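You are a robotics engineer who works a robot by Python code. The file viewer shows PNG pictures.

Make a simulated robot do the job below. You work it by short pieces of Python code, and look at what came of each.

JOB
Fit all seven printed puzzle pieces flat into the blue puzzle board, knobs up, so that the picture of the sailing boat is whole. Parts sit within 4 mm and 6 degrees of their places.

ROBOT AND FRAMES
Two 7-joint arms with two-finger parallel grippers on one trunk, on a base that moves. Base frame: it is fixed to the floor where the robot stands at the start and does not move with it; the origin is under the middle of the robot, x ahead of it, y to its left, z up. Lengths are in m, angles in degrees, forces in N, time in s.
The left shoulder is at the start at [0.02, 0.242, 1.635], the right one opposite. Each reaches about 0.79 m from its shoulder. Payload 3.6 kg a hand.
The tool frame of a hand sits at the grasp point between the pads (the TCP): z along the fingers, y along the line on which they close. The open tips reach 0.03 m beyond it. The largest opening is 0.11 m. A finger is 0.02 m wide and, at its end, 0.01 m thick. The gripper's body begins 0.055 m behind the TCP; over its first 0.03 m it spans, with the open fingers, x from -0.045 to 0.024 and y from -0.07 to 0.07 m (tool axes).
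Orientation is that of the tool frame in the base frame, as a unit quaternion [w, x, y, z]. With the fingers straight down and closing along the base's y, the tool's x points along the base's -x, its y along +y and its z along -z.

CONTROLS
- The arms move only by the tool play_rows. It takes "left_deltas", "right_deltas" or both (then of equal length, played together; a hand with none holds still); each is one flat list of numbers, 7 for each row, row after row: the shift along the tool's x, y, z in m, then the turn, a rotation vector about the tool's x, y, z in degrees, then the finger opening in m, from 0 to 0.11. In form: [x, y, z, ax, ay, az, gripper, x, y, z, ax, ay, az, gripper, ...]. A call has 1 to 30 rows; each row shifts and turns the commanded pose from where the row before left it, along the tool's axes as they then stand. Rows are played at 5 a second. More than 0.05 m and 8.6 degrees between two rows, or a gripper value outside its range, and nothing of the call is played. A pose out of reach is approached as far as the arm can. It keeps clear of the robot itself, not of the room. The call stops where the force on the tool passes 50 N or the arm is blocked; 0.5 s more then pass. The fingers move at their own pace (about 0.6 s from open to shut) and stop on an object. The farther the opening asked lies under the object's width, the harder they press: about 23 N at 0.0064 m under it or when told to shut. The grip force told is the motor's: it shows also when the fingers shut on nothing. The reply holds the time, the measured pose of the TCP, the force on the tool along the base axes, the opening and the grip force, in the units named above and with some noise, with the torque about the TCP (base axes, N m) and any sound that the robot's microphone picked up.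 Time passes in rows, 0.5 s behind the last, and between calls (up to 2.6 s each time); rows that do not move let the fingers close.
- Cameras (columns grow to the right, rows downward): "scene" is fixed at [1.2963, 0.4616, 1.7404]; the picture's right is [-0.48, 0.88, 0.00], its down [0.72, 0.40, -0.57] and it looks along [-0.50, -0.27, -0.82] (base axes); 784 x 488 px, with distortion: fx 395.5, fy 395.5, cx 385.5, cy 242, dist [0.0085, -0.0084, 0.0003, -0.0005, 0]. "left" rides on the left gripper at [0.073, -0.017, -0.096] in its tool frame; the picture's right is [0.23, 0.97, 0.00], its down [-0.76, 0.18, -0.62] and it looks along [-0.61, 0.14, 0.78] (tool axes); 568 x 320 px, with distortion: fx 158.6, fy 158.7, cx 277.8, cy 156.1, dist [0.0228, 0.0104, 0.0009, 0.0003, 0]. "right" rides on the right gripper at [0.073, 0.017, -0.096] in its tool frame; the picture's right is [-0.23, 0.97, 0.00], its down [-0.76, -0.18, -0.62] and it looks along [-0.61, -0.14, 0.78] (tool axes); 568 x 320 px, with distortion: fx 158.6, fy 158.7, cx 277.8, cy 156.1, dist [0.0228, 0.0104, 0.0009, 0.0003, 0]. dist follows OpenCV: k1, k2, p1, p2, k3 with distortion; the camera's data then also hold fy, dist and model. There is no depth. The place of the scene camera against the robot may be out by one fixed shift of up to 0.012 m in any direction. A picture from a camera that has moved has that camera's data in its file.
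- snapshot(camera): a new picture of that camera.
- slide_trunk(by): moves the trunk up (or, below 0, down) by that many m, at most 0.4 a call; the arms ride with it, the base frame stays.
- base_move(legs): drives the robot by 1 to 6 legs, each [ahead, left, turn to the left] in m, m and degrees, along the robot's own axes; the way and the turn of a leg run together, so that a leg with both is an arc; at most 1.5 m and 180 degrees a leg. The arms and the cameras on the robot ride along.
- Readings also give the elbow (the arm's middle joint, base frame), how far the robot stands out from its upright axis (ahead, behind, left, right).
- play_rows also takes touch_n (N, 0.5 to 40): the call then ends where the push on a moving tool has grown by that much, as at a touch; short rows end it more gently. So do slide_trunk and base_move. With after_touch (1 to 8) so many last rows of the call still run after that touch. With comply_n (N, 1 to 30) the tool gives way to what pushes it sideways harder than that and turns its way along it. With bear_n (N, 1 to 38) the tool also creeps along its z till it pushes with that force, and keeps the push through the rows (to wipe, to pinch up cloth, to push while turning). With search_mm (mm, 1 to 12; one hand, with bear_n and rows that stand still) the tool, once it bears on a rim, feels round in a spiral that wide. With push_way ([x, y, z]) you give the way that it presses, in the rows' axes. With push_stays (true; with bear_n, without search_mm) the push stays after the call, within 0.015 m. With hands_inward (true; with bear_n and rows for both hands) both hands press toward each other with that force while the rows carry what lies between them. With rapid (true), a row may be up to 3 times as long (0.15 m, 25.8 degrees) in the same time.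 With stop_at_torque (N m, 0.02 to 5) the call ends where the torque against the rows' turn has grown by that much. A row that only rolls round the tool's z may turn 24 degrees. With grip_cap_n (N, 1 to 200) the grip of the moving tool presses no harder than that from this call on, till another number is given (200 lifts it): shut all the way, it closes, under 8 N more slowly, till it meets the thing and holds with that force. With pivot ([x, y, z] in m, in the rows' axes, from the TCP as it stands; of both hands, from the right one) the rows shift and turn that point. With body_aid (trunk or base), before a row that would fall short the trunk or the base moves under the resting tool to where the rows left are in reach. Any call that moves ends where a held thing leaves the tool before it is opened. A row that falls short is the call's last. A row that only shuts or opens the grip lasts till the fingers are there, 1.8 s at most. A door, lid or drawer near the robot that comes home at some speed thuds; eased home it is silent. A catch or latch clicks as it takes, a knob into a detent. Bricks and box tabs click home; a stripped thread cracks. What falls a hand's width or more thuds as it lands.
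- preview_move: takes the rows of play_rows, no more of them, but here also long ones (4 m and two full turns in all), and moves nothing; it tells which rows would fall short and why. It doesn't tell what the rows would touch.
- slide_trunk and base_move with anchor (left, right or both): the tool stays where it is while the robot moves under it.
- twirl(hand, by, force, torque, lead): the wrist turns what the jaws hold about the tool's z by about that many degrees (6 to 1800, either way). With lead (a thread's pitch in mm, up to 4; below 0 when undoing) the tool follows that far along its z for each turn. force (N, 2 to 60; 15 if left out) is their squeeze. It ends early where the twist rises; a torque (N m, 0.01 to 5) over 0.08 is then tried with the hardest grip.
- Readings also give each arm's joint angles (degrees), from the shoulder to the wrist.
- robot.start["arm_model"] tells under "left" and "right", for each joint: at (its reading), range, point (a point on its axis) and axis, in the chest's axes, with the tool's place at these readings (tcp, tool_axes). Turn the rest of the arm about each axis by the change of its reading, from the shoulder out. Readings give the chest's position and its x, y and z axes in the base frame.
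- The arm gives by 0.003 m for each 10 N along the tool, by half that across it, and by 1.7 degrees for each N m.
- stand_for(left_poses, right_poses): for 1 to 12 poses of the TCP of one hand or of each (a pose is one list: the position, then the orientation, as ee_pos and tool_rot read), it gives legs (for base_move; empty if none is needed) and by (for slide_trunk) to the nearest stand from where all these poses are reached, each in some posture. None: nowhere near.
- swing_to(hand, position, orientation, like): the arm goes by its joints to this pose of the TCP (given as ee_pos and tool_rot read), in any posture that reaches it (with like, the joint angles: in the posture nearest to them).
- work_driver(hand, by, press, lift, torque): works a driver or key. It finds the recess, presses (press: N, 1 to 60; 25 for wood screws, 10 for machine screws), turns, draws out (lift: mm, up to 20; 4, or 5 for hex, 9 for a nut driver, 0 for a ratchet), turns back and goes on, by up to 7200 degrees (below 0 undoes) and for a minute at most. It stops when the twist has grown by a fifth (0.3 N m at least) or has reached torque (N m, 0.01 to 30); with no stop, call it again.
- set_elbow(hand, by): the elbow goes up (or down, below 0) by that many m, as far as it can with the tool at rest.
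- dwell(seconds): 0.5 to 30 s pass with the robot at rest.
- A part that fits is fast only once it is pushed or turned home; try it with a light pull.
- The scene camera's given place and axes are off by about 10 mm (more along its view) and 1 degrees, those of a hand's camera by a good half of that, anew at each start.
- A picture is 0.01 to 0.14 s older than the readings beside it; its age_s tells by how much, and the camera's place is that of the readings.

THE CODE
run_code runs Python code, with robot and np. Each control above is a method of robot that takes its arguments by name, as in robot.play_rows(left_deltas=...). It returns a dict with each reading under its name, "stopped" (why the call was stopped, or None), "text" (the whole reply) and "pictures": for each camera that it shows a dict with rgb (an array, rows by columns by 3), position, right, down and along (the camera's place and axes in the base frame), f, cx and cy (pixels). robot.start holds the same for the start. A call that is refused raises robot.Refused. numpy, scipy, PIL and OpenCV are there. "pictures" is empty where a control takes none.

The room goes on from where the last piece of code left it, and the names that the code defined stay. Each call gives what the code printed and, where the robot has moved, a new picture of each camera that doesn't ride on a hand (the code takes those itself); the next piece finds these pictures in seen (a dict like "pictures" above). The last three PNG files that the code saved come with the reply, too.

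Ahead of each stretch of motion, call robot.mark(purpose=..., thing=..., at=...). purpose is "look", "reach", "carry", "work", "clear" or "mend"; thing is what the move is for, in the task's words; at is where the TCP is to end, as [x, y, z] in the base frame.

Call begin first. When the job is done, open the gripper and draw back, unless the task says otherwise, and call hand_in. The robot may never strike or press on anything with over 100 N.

Request:
begin()

```text
The code runs in /workdir/runs/start0.
time_s: 0.0
left_ee_pos: [0.3633, 0.1934, 1.1306]
left_tool_rot: [0.0, -0.001, 1.0, 0.001]
left_ft_force: [0.2, 0.1, -0.1]
left_wrist_torque: [0.01, -0.01, -0.03]
left_width: 0.1098
left_grip_force: 0.1
left_joint angles: [4.7, -4.5, -3.8, 89.3, 34.3, -115.7, 42.4]
left_elbow: [0.077, 0.2165, 1.3295]
right_ee_pos: [0.3884, -0.134, 1.1257]
right_tool_rot: [0.0, 0.0, 1.0, 0.0]
right_ft_force: [-0.3, 0.2, 0.3]
right_wrist_torque: [-0.01, 0.0, -0.02]
right_width: 0.1098
right_grip_force: 0.0
right_joint angles: [11.4, -5.3, -13.5, 79.4, 34.3, -112.1, 50.9]
right_elbow: [0.11, -0.2055, 1.3395]
trunk travel left (down, up): [-0.748, 0.015]
robot x, y, heading: [-0.0029, 0.0016, 0.1]
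stands out: [0.448, 0.27, 0.299, 0.3]
chest position: [-0.0009, -0.0007, 1.6348]
chest axes: [[1.0, 0.0, 0.0001], [0.0, 1.0, 0.0], [-0.0001, 0.0, 1.0]]
at 0 s; pictures: scene
```

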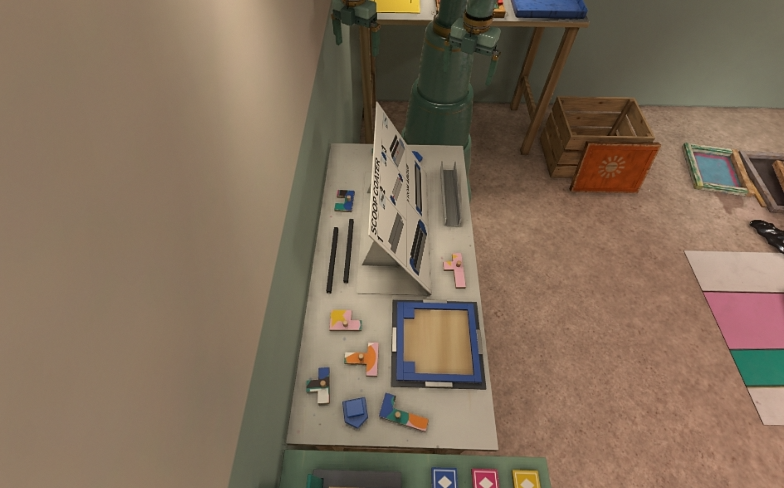

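```python
from PIL import Image
import cv2, os
print(robot.start.keys())
print(robot.start['text'] if 'text' in robot.start else '')
for k,v in robot.start['pictures'].items():
    print(k,{a:(b if a!='rgb' else b.shape) for a,b in v.items()})
print(robot.start['arm_model'])
S=robot.start['pictures']['scene']
im=Image.fromarray(S['rgb'])
im.crop((270,120,520,470)).resize((1000,1400),Image.LANCZOS).save('s0.png')
l=robot.snapshot(camera='left'); r=robot.snapshot(camera='right')
print(l.keys())
Image.fromarray(l['pictures']['left']['rgb']).resize((1136,640),Image.LANCZOS).save('l.png')
Image.fromarray(r['pictures']['right']['rgb']).resize((1136,640),Image.LANCZOS).save('r.png')
print({a:(b if a!='rgb' else b.shape) for a,b in l['pictures']['left'].items()})
```

```text
dict_keys(['stopped', 'text', 'time_s', 'left_ee_pos', 'left_tool_rot', 'left_ft_force', 'left_wrist_torque', 'left_width', 'left_grip_force', 'left_joint angles', 'left_elbow', 'right_ee_pos', 'right_tool_rot', 'right_ft_force', 'right_wrist_torque', 'right_width', 'right_grip_force', 'right_joint angles', 'right_elbow', 'trunk travel left (down, up)', 'robot x, y, heading', 'stands out', 'chest position', 'chest axes', 'pictures', 'arm_model'])
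time_s: 0.0
left_ee_pos: [0.3633, 0.1934, 1.1306]
left_tool_rot: [0.0, -0.001, 1.0, 0.001]
left_ft_force: [0.2, 0.1, -0.1]
left_wrist_torque: [0.01, -0.01, -0.03]
left_width: 0.1098
left_grip_force: 0.1
left_joint angles: [4.7, -4.5, -3.8, 89.3, 34.3, -115.7, 42.4]
left_elbow: [0.077, 0.2165, 1.3295]
right_ee_pos: [0.3884, -0.134, 1.1257]
right_tool_rot: [0.0, 0.0, 1.0, 0.0]
right_ft_force: [-0.3, 0.2, 0.3]
right_wrist_torque: [-0.01, 0.0, -0.02]
right_width: 0.1098
right_grip_force: 0.0
right_joint angles: [11.4, -5.3, -13.5, 79.4, 34.3, -112.1, 50.9]
right_elbow: [0.11, -0.2055, 1.3395]
trunk travel left (down, up): [-0.748, 0.015]
robot x, y, heading: [-0.0029, 0.0016, 0.1]
stands out: [0.448, 0.27, 0.299, 0.3]
chest position: [-0.0009, -0.0007, 1.6348]
chest axes: [[1.0, 0.0, 0.0001], [0.0, 1.0, 0.0], [-0.0001, 0.0, 1.0]]
scene {'position': array([1.2963, 0.4616, 1.7404]), 'right': array([-0.483 ,  0.8756,  0.    ]), 'down': array([ 0.7222,  0.3984, -0.5655]), 'along': array([-0.4951, -0.2731, -0.8248]), 'f': 395.5, 'cx': 385.5, 'cy': 242.0, 'fy': 395.5, 'dist': array([ 0.0085, -0.0084,  0.0003, -0.0005,  0.    ]), 'model': 'radial', 'age_s': 0.044, 'rgb': (488, 784, 3)}
right {'position': array([ 0.3171, -0.1151,  1.2213]), 'right': array([ 0.2271,  0.9738, -0.0027]), 'down': array([ 0.7619, -0.1759,  0.6233]), 'along': array([ 0.6065, -0.1437, -0.7819]), 'f': 158.6, 'cx': 277.8, 'cy': 156.1, 'fy': 158.7, 'dist': array([0.0228, 0.0104, 0.0009, 0.0003, 0.    ]), 'model': 'radial', 'age_s': 0.046, 'rgb': (320, 568, 3)}
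left {'position': array([0.2907, 0.1766, 1.2259]), 'right': array([-0.2258,  0.9741,  0.0014]), 'down': array([0.7611, 0.1755, 0.6245]), 'along': array([ 0.6081,  0.1421, -0.7811]), 'f': 158.6, 'cx': 277.8, 'cy': 156.1, 'fy': 158.7, 'dist': array([0.0228, 0.0104, 0.0009, 0.0003, 0.    ]), 'model': 'radial', 'age_s': 0.046, 'rgb': (320, 568, 3)}
{'left': {'at': [4.69, -4.52, -3.84, 89.26, 34.3, -115.66, 42.39], 'range': [[-66.0, 170.0], [-23.0, 147.0], [-147.0, 147.0], [2.0, 144.0], [-164.0, 164.0], [-164.0, 164.0], [-172.0, 172.0]], 'point': [[0.0195, 0.1737, 0.0003], [0.0195, 0.2417, 0.0003], [0.0272, 0.2343, -0.0927], [0.0741, 0.2151, -0.3072], [0.1678, 0.2066, -0.3293], [0.3626, 0.1934, -0.3148], [0.3626, 0.1934, -0.3698]], 'axis': [[0.0, -1.0, 0.0], [0.9966, 0.0, 0.0821], [-0.0818, 0.0788, 0.9935], [-0.0731, -0.9947, 0.0729], [-0.9949, 0.0677, -0.0743], [-0.5836, -0.6396, 0.5003], [0.0003, 0.0, 1.0]], 'slides': [False, False, False, False, False, False, False], 'tcp': [0.3626, 0.1934, -0.5048], 'tool_axes': [[-1.0, 0.0, 0.0003], [0.0, 1.0, 0.0], [-0.0003, 0.0, -1.0]]}, 'right': {'at': [11.44, -5.26, -13.55, 79.45, 34.27, -112.11, 50.87], 'range': [[-66.0, 170.0], [-23.0, 147.0], [-147.0, 147.0], [2.0, 144.0], [-164.0, 164.0], [-164.0, 164.0], [-172.0, 172.0]], 'point': [[0.0195, -0.1737, 0.0003], [0.0195, -0.2417, 0.0003], [0.0381, -0.2332, -0.0911], [0.1089, -0.2063, -0.298], [0.1988, -0.1823, -0.3242], [0.3885, -0.1341, -0.318], [0.3885, -0.1341, -0.373]], 'axis': [[0.0, -1.0, 0.0], [-0.9801, 0.0, -0.1986], [0.1977, 0.0917, -0.976], [0.2473, -0.9681, -0.0409], [0.9687, 0.2461, 0.0317], [0.6716, -0.5466, -0.5003], [-0.0003, -0.0002, -1.0]], 'slides': [False, False, False, False, False, False, False], 'tcp': [0.3884, -0.1341, -0.508], 'tool_axes': [[-1.0, 0.0, 0.0003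], [0.0, 1.0, -0.0002], [-0.0003, -0.0002, -1.0]]}}
dict_keys(['stopped', 'text', 'taken', 'pictures'])
{'position': array([0.2907, 0.1766, 1.2259]), 'right': array([-0.2258,  0.9741,  0.0014]), 'down': array([0.7611, 0.1755, 0.6245]), 'along': array([ 0.6081,  0.1421, -0.7811]), 'f': 158.6, 'cx': 277.8, 'cy': 156.1, 'fy': 158.7, 'dist': array([0.0228, 0.0104, 0.0009, 0.0003, 0.    ]), 'model': 'radial', 'age_s': 0.046, 'rgb': (320, 568, 3)}
at 0 s; pictures: s0.png, l.png, r.png
```

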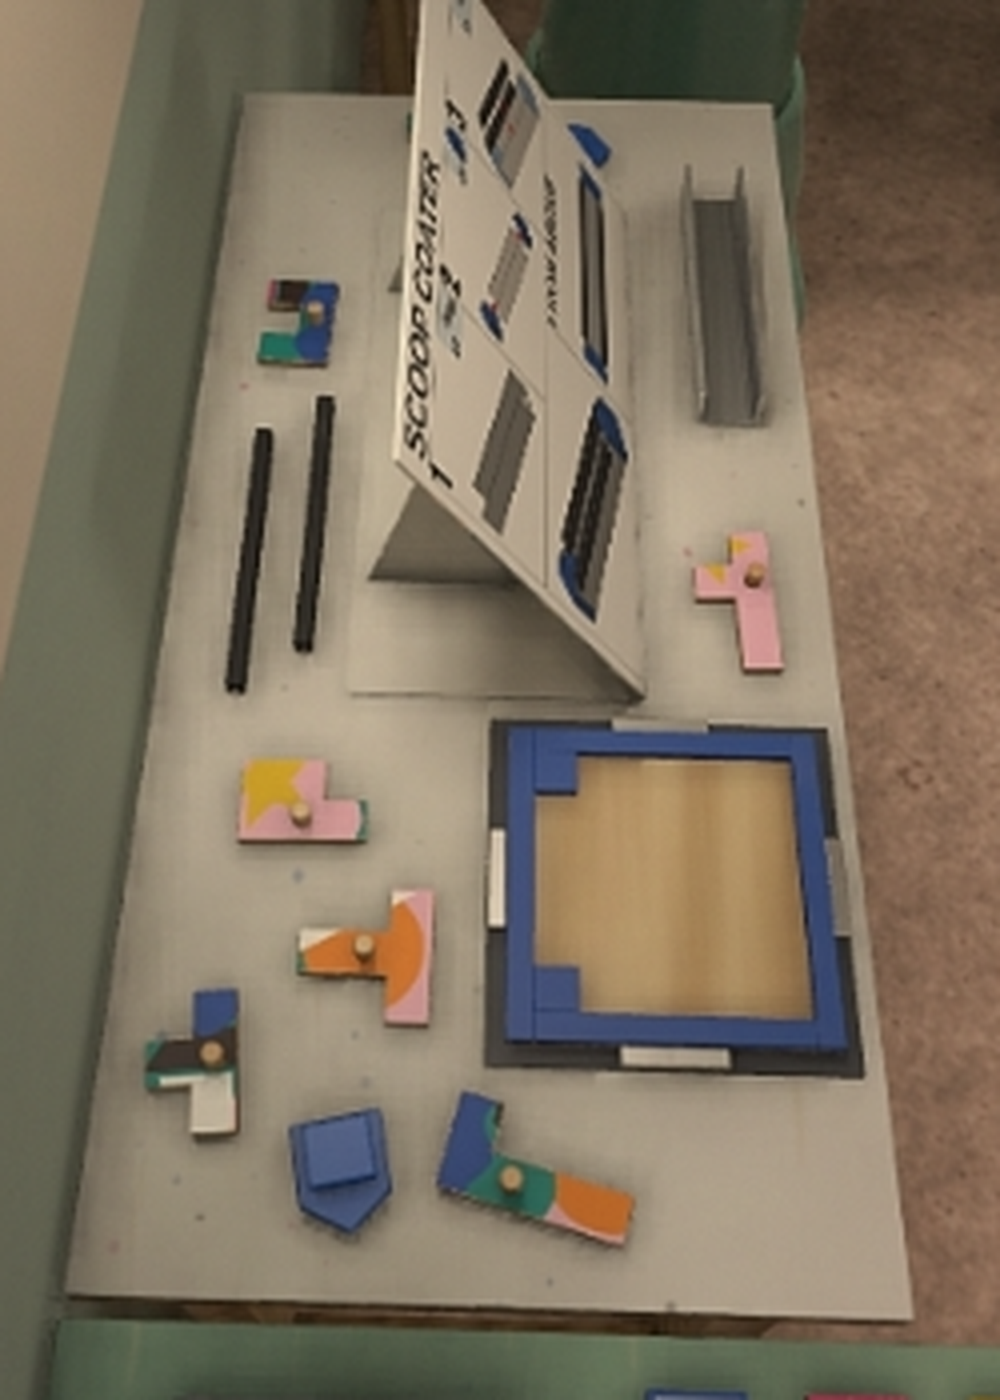

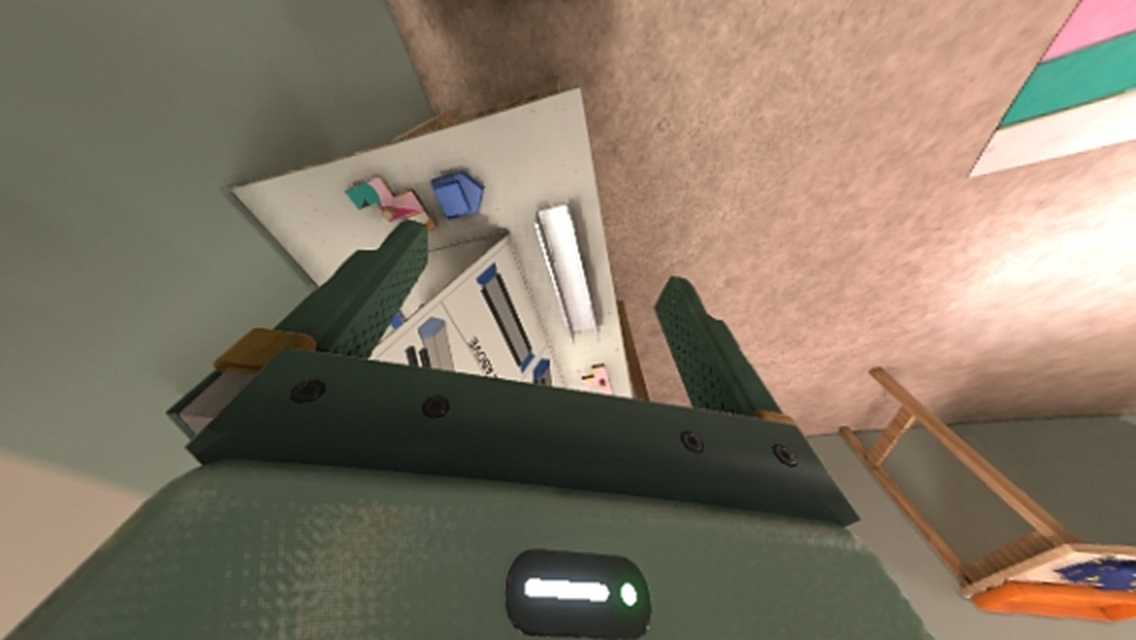

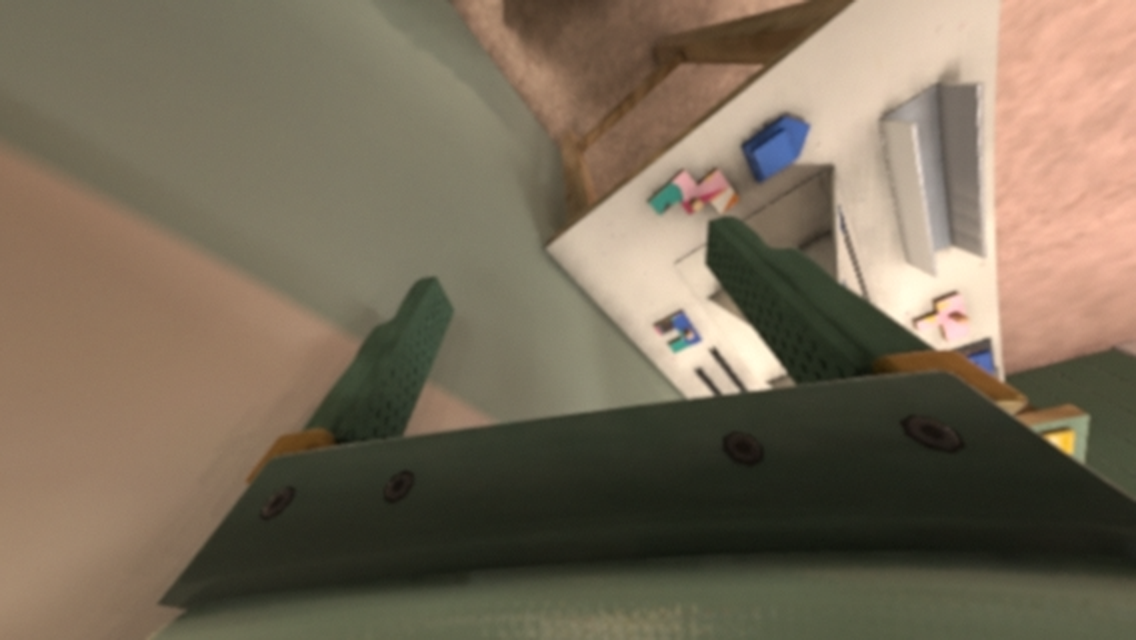

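```python
from scipy.spatial.transform import Rotation as Rot
def KD(P):
    K=np.array([[P['f'],0,P['cx']],[0,P.get('fy',P['f']),P['cy']],[0,0,1.]]); return K,np.array(P['dist'],float)
def Rc(P): return np.array([P['right'],P['down'],P['along']],float)
def ray(P,uv):
    K,D=KD(P); uv=np.array(uv,float).reshape(-1,1,2)
    n=cv2.undistortPointsIter(uv,K,D,None,None,(3,50,1e-10)).reshape(-1,2)
    d=np.c_[n,np.ones(len(n))]@Rc(P)
    return d/np.linalg.norm(d,axis=1)[:,None]
def onz(P,uv,z):
    d=ray(P,uv); o=np.array(P['position']); t=(z-o[2])/d[:,2]
    return o+d*t[:,None]
def proj(P,X):
    X=np.array(X,float).reshape(-1,3); c=(X-P['position'])@Rc(P).T
    x=c[:,0]/c[:,2]; y=c[:,1]/c[:,2]; k1,k2,p1,p2,k3=P['dist']; r2=x*x+y*y
    f=1+k1*r2+k2*r2**2+k3*r2**3
    xd=x*f+2*p1*x*y+p2*(r2+2*x*x); yd=y*f+p1*(r2+2*y*y)+2*p2*x*y
    uv=np.c_[P['f']*xd+P['cx'],P.get('fy',P['f'])*yd+P['cy']]
    uv[(c[:,2]<=0.005)|(r2>6)]=-1e4
    return uv
def tri(obs):
    A=np.zeros((3,3));b=np.zeros(3)
    L=[]
    for P,uv in obs:
        d=ray(P,uv)[0];M=np.eye(3)-np.outer(d,d);A+=M;b+=M@P['position'];L.append((M,P['position']))
    X=np.linalg.solve(A,b)
    return X,[float(np.linalg.norm(M@(X-o))) for M,o in L]
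L0=l['pictures']['left'];R0=r['pictures']['right']
def sc(x,y): return (270+(x+.5)/4-.5,120+(y+.5)/4-.5)
def h2(x,y): return ((x+.5)/2-.5,(y+.5)/2-.5)
print('corner near right',tri([(S,sc(244,94)),(L0,h2(230,188)),(R0,h2(547,246))]))
print('corner near left',tri([(S,sc(773,102)),(L0,h2(580,89))]))
print('U knob',tri([(S,sc(315,310)),(R0,h2(683,326))]))
print('Y knob',tri([(S,sc(755,574)),(L0,h2(603,382)),(R0,h2(957,318))]))
print('7 knob',tri([(L0,h2(388,213)),(R0,h2(698,206))]))
```

```text
corner near right (array([ 0.50060454, -0.17397369,  0.83990533]), [0.012395729067119894, 0.010296102263353885, 0.0026086035738692175])
corner near left (array([0.30925984, 0.20471444, 0.85648169]), [0.0001064121435566932, 0.00010641214355670932])
U knob (array([ 0.67431879, -0.00257688,  0.85231311]), [0.003511569345151958, 0.003511569345151931])
Y knob (array([0.7305344 , 0.36662111, 0.85161085]), [0.0014785169254169868, 0.006586752990691574, 0.007081396309681921])
7 knob (array([0.48208587, 0.01361571, 0.85188853]), [0.0034708254887557276, 0.0034708254887556105])
at 0 s; pictures: none, as the robot has not moved
```

```python
def ortho(P,z,xr,yr,res):
    # image: up = +x, left = +y
    xs=np.arange(xr[1],xr[0],-res); ys=np.arange(yr[1],yr[0],-res)
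    XX,YY=np.meshgrid(xs,ys,indexing='ij')
    uv=proj(P,np.c_[XX.ravel(),YY.ravel(),np.full(XX.size,z)]).astype(np.float32)
    return cv2.remap(P['rgb'],uv[:,0].reshape(XX.shape),uv[:,1].reshape(XX.shape),cv2.INTER_CUBIC)
def grid(img,xr,yr,res,step):
    img=img.copy()
    for x in np.arange(np.ceil(xr[0]/step)*step,xr[1],step):
        r_=int(round((xr[1]-x)/res)); cv2.line(img,(0,r_),(img.shape[1],r_),(255,255,0),1); cv2.putText(img,'%.2f'%x,(2,r_-2),0,0.45,(255,0,0),1)
    for y in np.arange(np.ceil(yr[0]/step)*step,yr[1],step):
        c=int(round((yr[1]-y)/res)); cv2.line(img,(c,0),(c,img.shape[0]),(255,255,0),1); cv2.putText(img,'%.2f'%y,(c+2,14),0,0.45,(255,0,0),1)
    return img
xr=(0.1,1.5);yr=(-0.3,1.0)
Image.fromarray(grid(ortho(S,0.84,xr,yr,0.0012),xr,yr,0.0012,0.1)).save('o.png')
xr2=(-1.5,2.2);yr2=(-1.2,2.5)
Image.fromarray(grid(ortho(S,0.0,xr2,yr2,0.004),xr2,yr2,0.004,0.5)).save('o2.png')
for n,p in dict(a=sc(244,94),b=sc(773,102),c=sc(912,1319),d=sc(66,1295)).items(): print(n,onz(S,p,0.84))
im.resize((1568,976),Image.LANCZOS).save('s1.png')
```

```text
a [[ 0.49456717 -0.18919606  0.84      ]]
b [[0.29081599 0.20002595 0.84      ]]
c [[1.09222566 0.60882118 0.84      ]]
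d [[1.29035191 0.22668936 0.84      ]]
at 0 s; pictures: o.png, o2.png, s1.png
```

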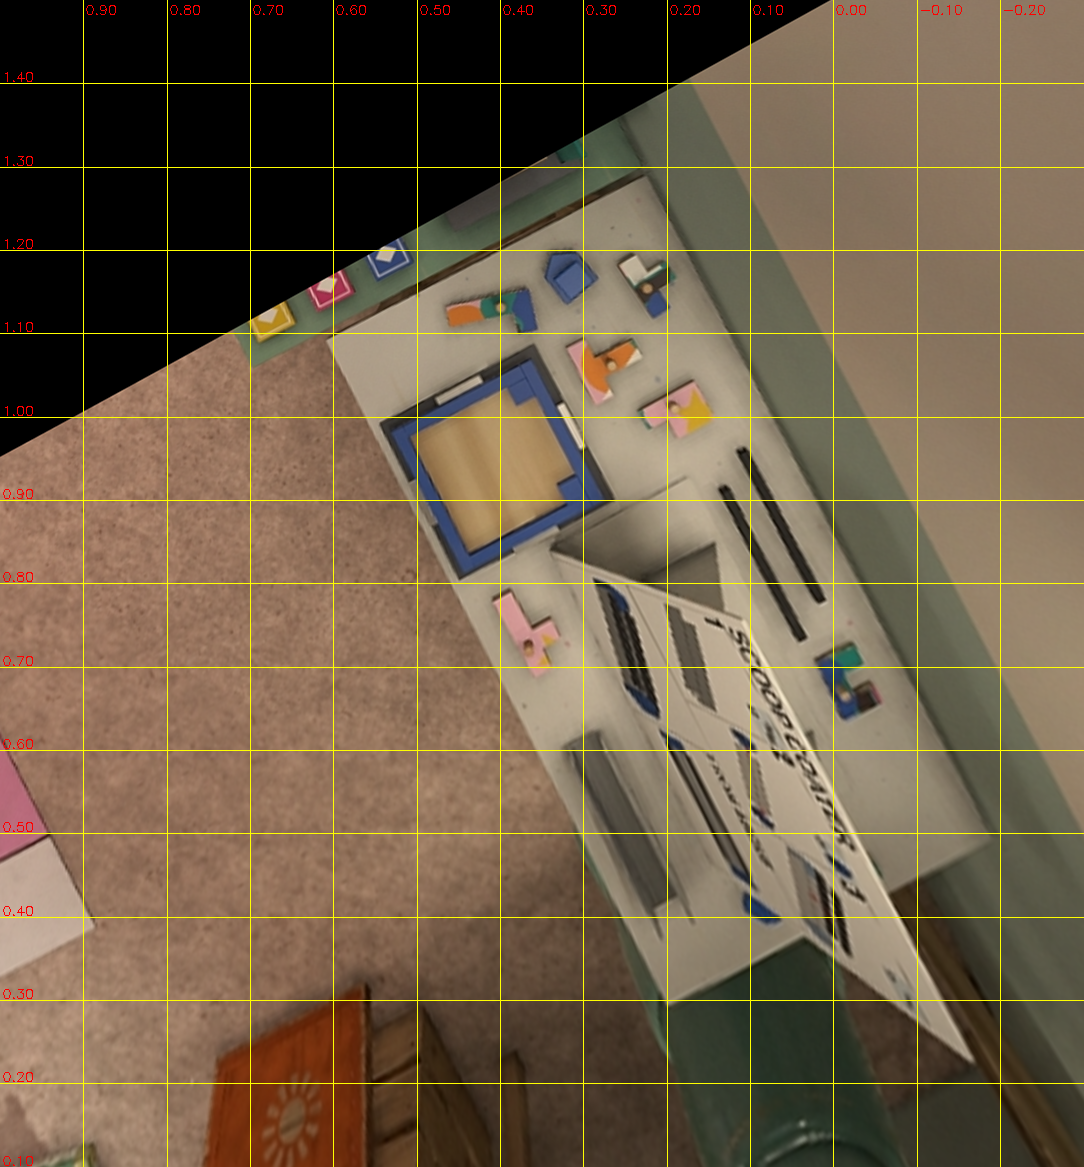

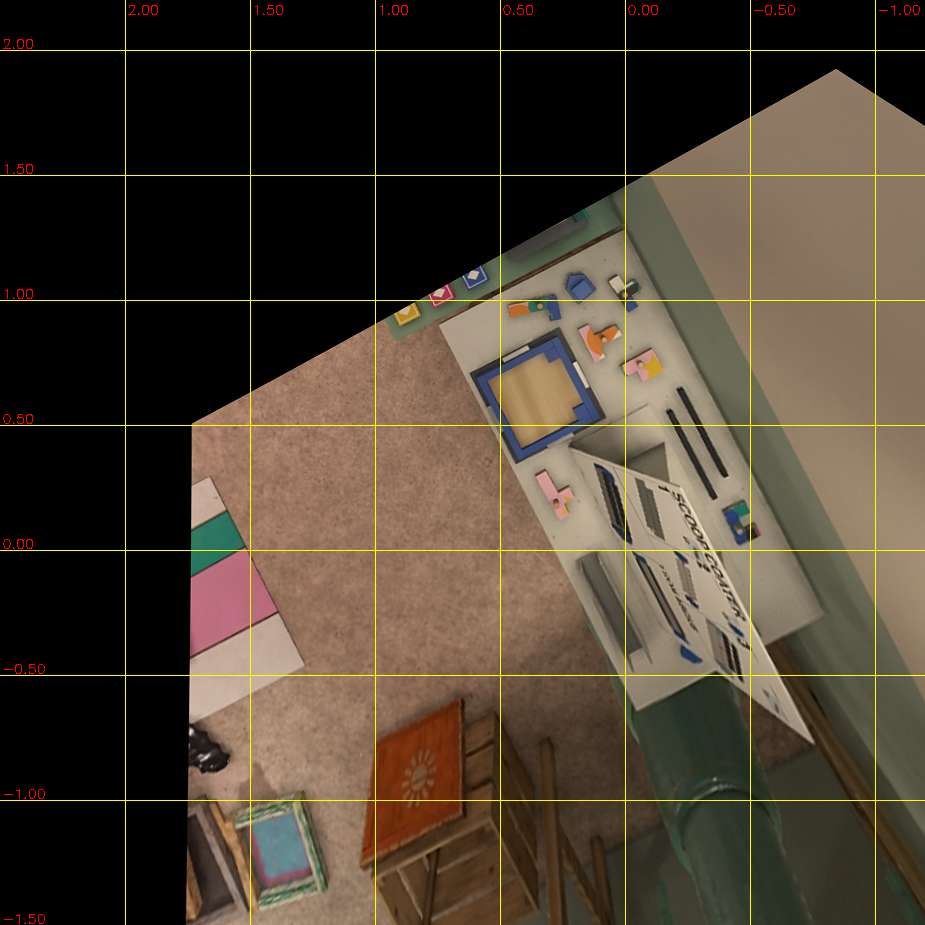

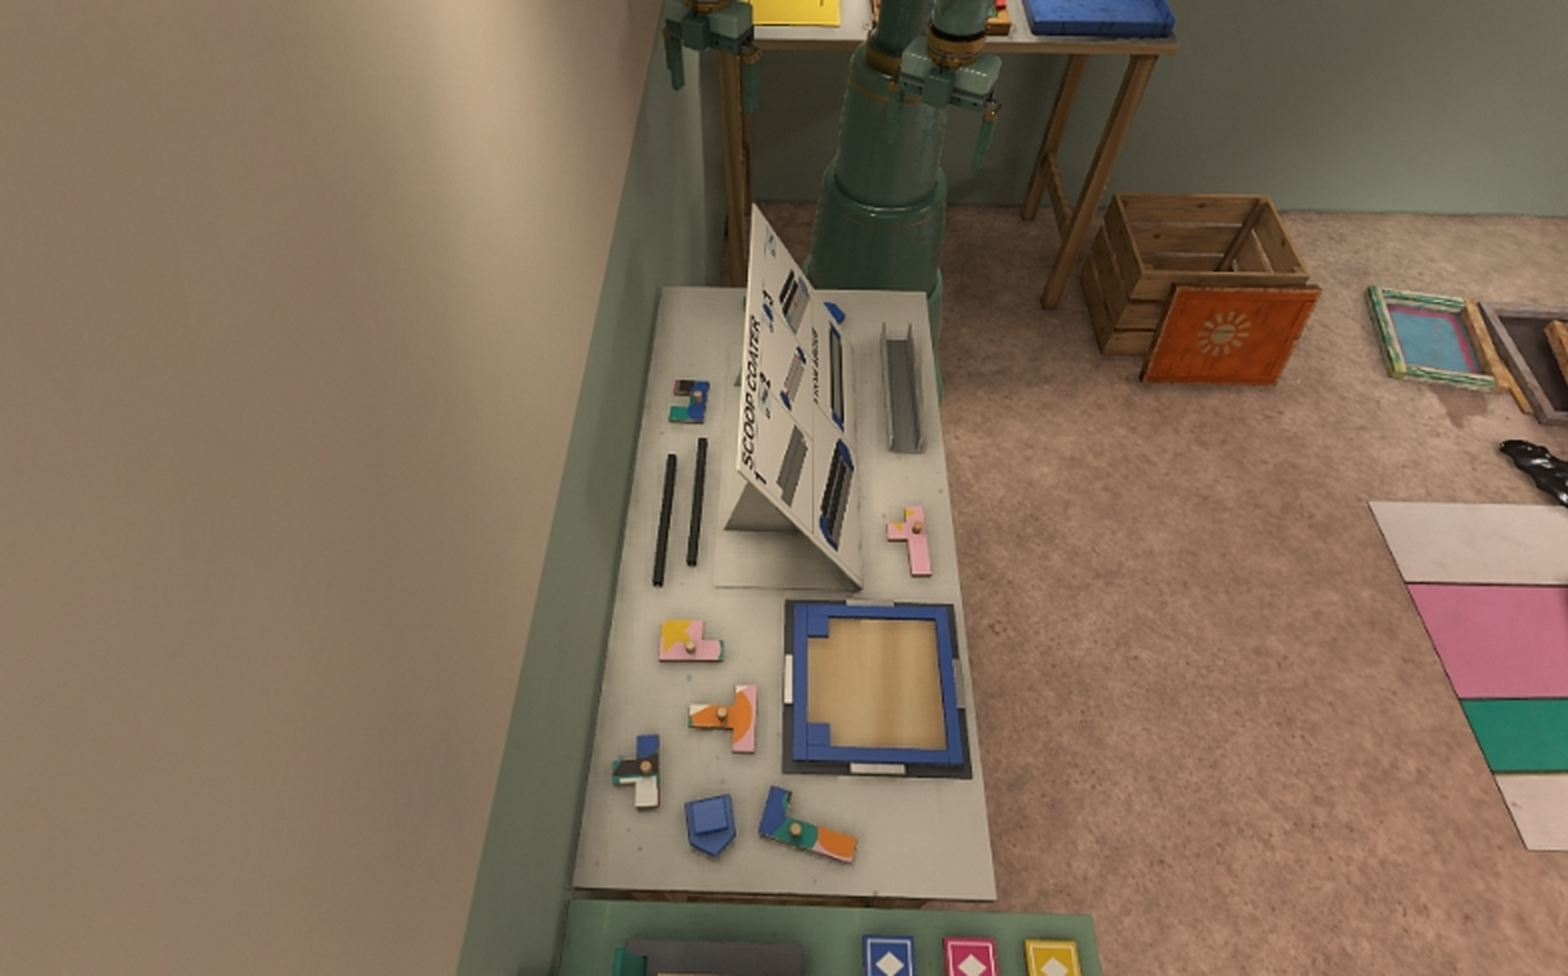

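```python
def avgsnap(cam,n=6):
    Ps=[robot.snapshot(camera=cam)['pictures'][cam] for _ in range(n)]
    P=dict(Ps[-1]); P['rgb']=np.clip(np.mean([p['rgb'].astype(np.float32) for p in Ps],0)+.5,0,255).astype(np.uint8)
    for k in ['position','right','down','along']: P[k]=np.mean([p[k] for p in Ps],0)
    return P
SA=avgsnap('scene',10); LA=avgsnap('left'); RA=avgsnap('right')
def orthoF(P,z,c,ang,w,h,res,interp=cv2.INTER_CUBIC):
    # image up = direction ang (deg) in base frame; centre c
    a=np.radians(ang); up=np.array([np.cos(a),np.sin(a)]); rt=np.array([np.sin(a),-np.cos(a)])
    W=int(round(w/res));H=int(round(h/res))
    jj,ii=np.meshgrid(np.arange(W),np.arange(H))
    XY=np.array(c[:2])+((jj-W/2)*res)[...,None]*rt+((H/2-ii)*res)[...,None]*up
    uv=proj(P,np.c_[XY.reshape(-1,2),np.full(W*H,z)]).astype(np.float32)
    img=cv2.remap(P['rgb'],uv[:,0].reshape(H,W),uv[:,1].reshape(H,W),interp)
    def px2w(x,y): return np.array(c[:2])+(x-W/2)*res*rt+(H/2-y)*res*up
    return img,px2w
TA=27.3
img,f=orthoF(SA,0.85,(0.97,0.34),TA-90,0.60,0.48,0.0004)
Image.fromarray(img).save('a.png')
tiles=[]
for P,c in [(SA,(0.675,-0.01)),(RA,(0.675,-0.01)),(LA,(0.475,0.015)),(RA,(0.475,0.015))]:
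    tiles.append(orthoF(P,0.848,c,TA-90,0.16,0.16,0.0003)[0])
Image.fromarray(np.vstack([np.hstack(tiles[:2]),np.hstack(tiles[2:])])).save('b.png')
```

```text
at 0 s; pictures: a.png, b.png
```

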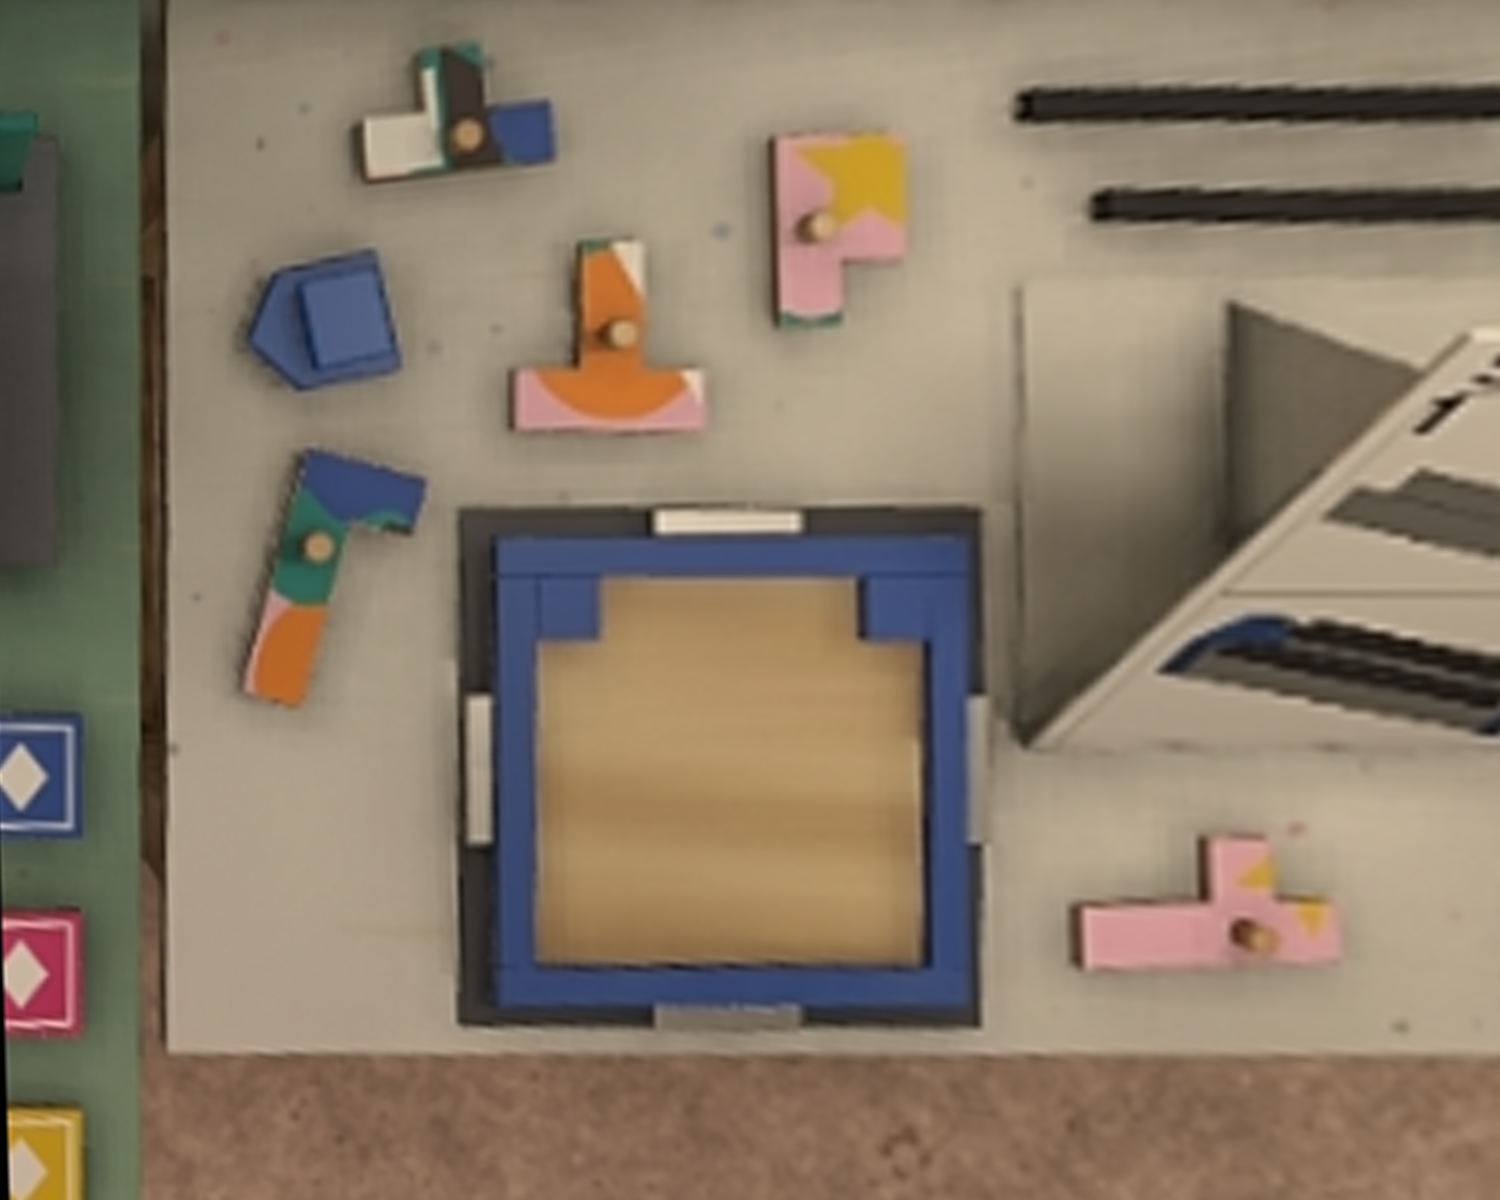

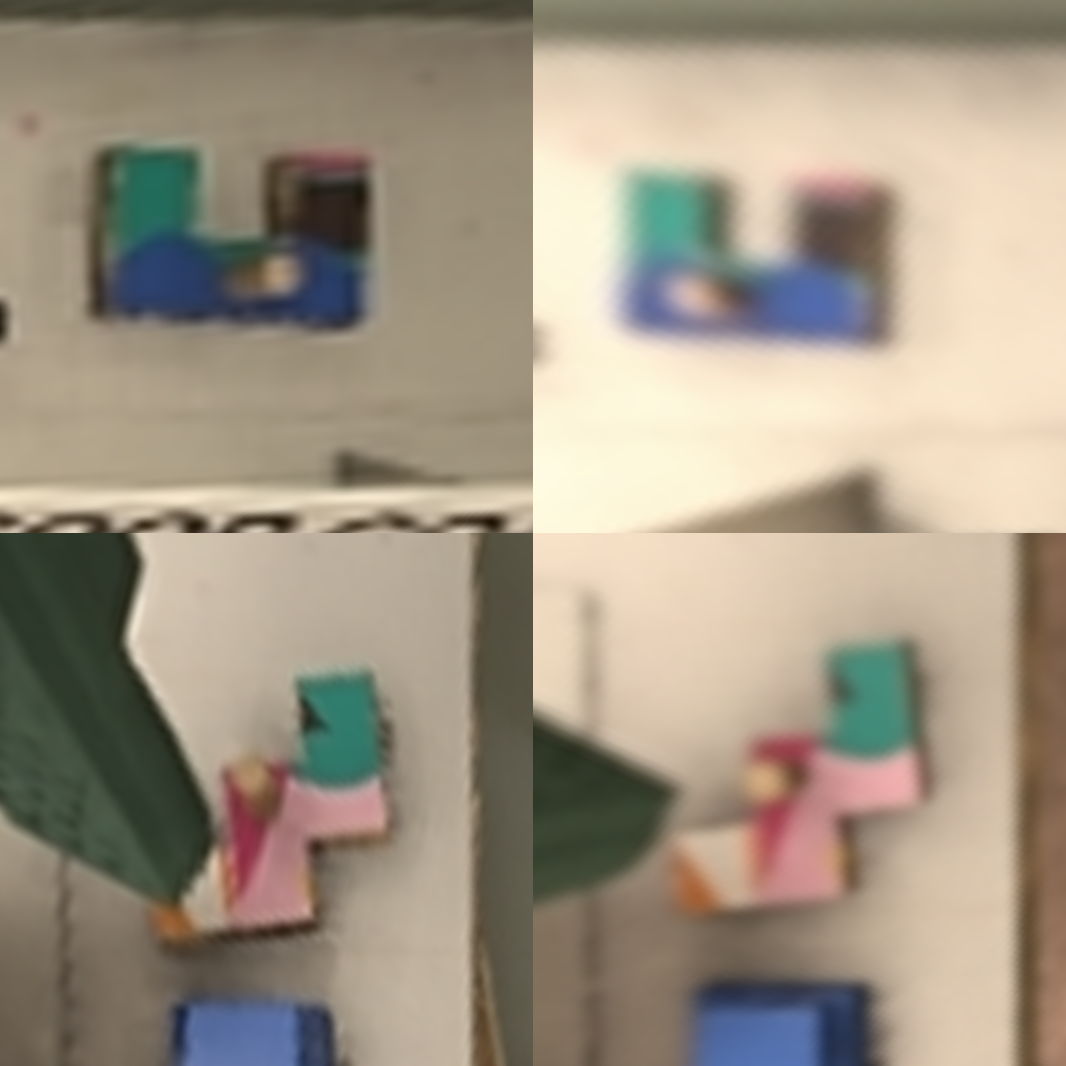

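```python
O=np.array([0.2908,0.2000]); a=np.radians(27.2); eu=np.array([np.cos(a),np.sin(a)]); ew=np.array([np.sin(a),-np.cos(a)])
def T(p):
    p=np.array(p,float); return np.r_[(p[:2]-O)@eu,(p[:2]-O)@ew,p[2:]]
def B(u,w,z=None):
    p=O+u*eu+w*ew
    return p if z is None else np.r_[p,z]
def s2(x,y): return h2(x,y)
np.set_printoptions(precision=4,suppress=True,linewidth=160)
print('cam',T(S['position']),'robot',T([0,0,0]))
for n,p in dict(a=sc(244,94),b=sc(773,102),c=sc(912,1319),d=sc(66,1295),standFB=sc(643,700),standFback=sc(351,694),finF=sc(369,578),finN=sc(389,290),standNfront=sc(625,205)).items(): print(n,T(onz(S,p,0.842)[0]))
for z in [1.0,1.05,1.1,1.15,1.2]:
    print(z,'top far',T(onz(S,s2(738,466),z)[0]),'top near',T(onz(S,s2(753,204),z)[0]))
print('wall floor',T(onz(S,s2(718,270),0)[0]), 'back wall', T(onz(S,s2(900,207),0)[0]))
for n,p in dict(leg=(1050,305),leg2=(1028,217),crate1=(1103,354),orange1=(1144,380),orange2=(1277,384),mat1=(1369,502),mat2=(1527,849),frame=(1390,378)).items(): print(n,T(onz(S,s2(*p),0)[0]))
for z in [0.7,0.8,0.85,0.9]: print(z,'back table corner',T(onz(S,s2(1176,42),z)[0]),'side unit',T(onz(S,s2(1092,915),z)[0]))
Image.fromarray(SA['rgb']).crop((310,0,620,240)).resize((1550,1200),Image.LANCZOS).save('a.png')
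Image.fromarray(RA['rgb']).crop((250,0,568,220)).resize((1590,1100),Image.LANCZOS).save('b.png')
Image.fromarray(LA['rgb']).crop((90,0,380,220)).resize((1450,1100),Image.LANCZOS).save('c.png')
```

```text
cam [1.0139 0.2269 1.7404] robot [-0.3501  0.045   0.    ]
a [0.0056 0.4388 0.842 ]
b [0.0023 0.0005 0.842 ]
c [0.8999 0.0032 0.842 ]
d [0.9015 0.4327 0.842 ]
standFB [0.5559 0.1271 0.842 ]
standFback [0.5571 0.3115 0.842 ]
finF [0.4712 0.3055 0.842 ]
finN [0.2177 0.3065 0.842 ]
standNfront [0.1238 0.1262 0.842 ]
1.0 top far [0.4818 0.2812 1.    ] top near [-0.0019  0.2844  1.    ]
1.05 top far [0.5177 0.2775 1.05  ] top near [0.0667 0.2805 1.05  ]
1.1 top far [0.5537 0.2739 1.1   ] top near [0.1353 0.2767 1.1   ]
1.15 top far [0.5896 0.2702 1.15  ] top near [0.2039 0.2728 1.15  ]
1.2 top far [0.6255 0.2666 1.2   ] top near [0.2725 0.2689 1.2   ]
wall floor [-1.025  0.462 -0.   ] back wall [-1.3723 -0.1543  0.    ]
leg [-0.8913 -0.5968  0.    ]
leg2 [-1.3296 -0.5947  0.    ]
crate1 [-0.6834 -0.7201  0.    ]
orange1 [-0.5821 -0.8184  0.    ]
orange2 [-0.5778 -1.2025  0.    ]
mat1 [-0.1695 -1.3077  0.    ]
mat2 [ 0.6725 -1.2985  0.    ]
frame [-0.6115 -1.5425  0.    ]
0.7 back table corner [-1.1149 -0.756   0.7   ] side unit [ 0.895  -0.1416  0.7   ]
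0.8 back table corner [-0.9103 -0.6615  0.8   ] side unit [ 0.9064 -0.1062  0.8   ]
0.85 back table corner [-0.808  -0.6143  0.85  ] side unit [ 0.9121 -0.0885  0.85  ]
0.9 back table corner [-0.7056 -0.5671  0.9   ] side unit [ 0.9178 -0.0708  0.9   ]
at 0 s; pictures: a.png, b.png, c.png
```

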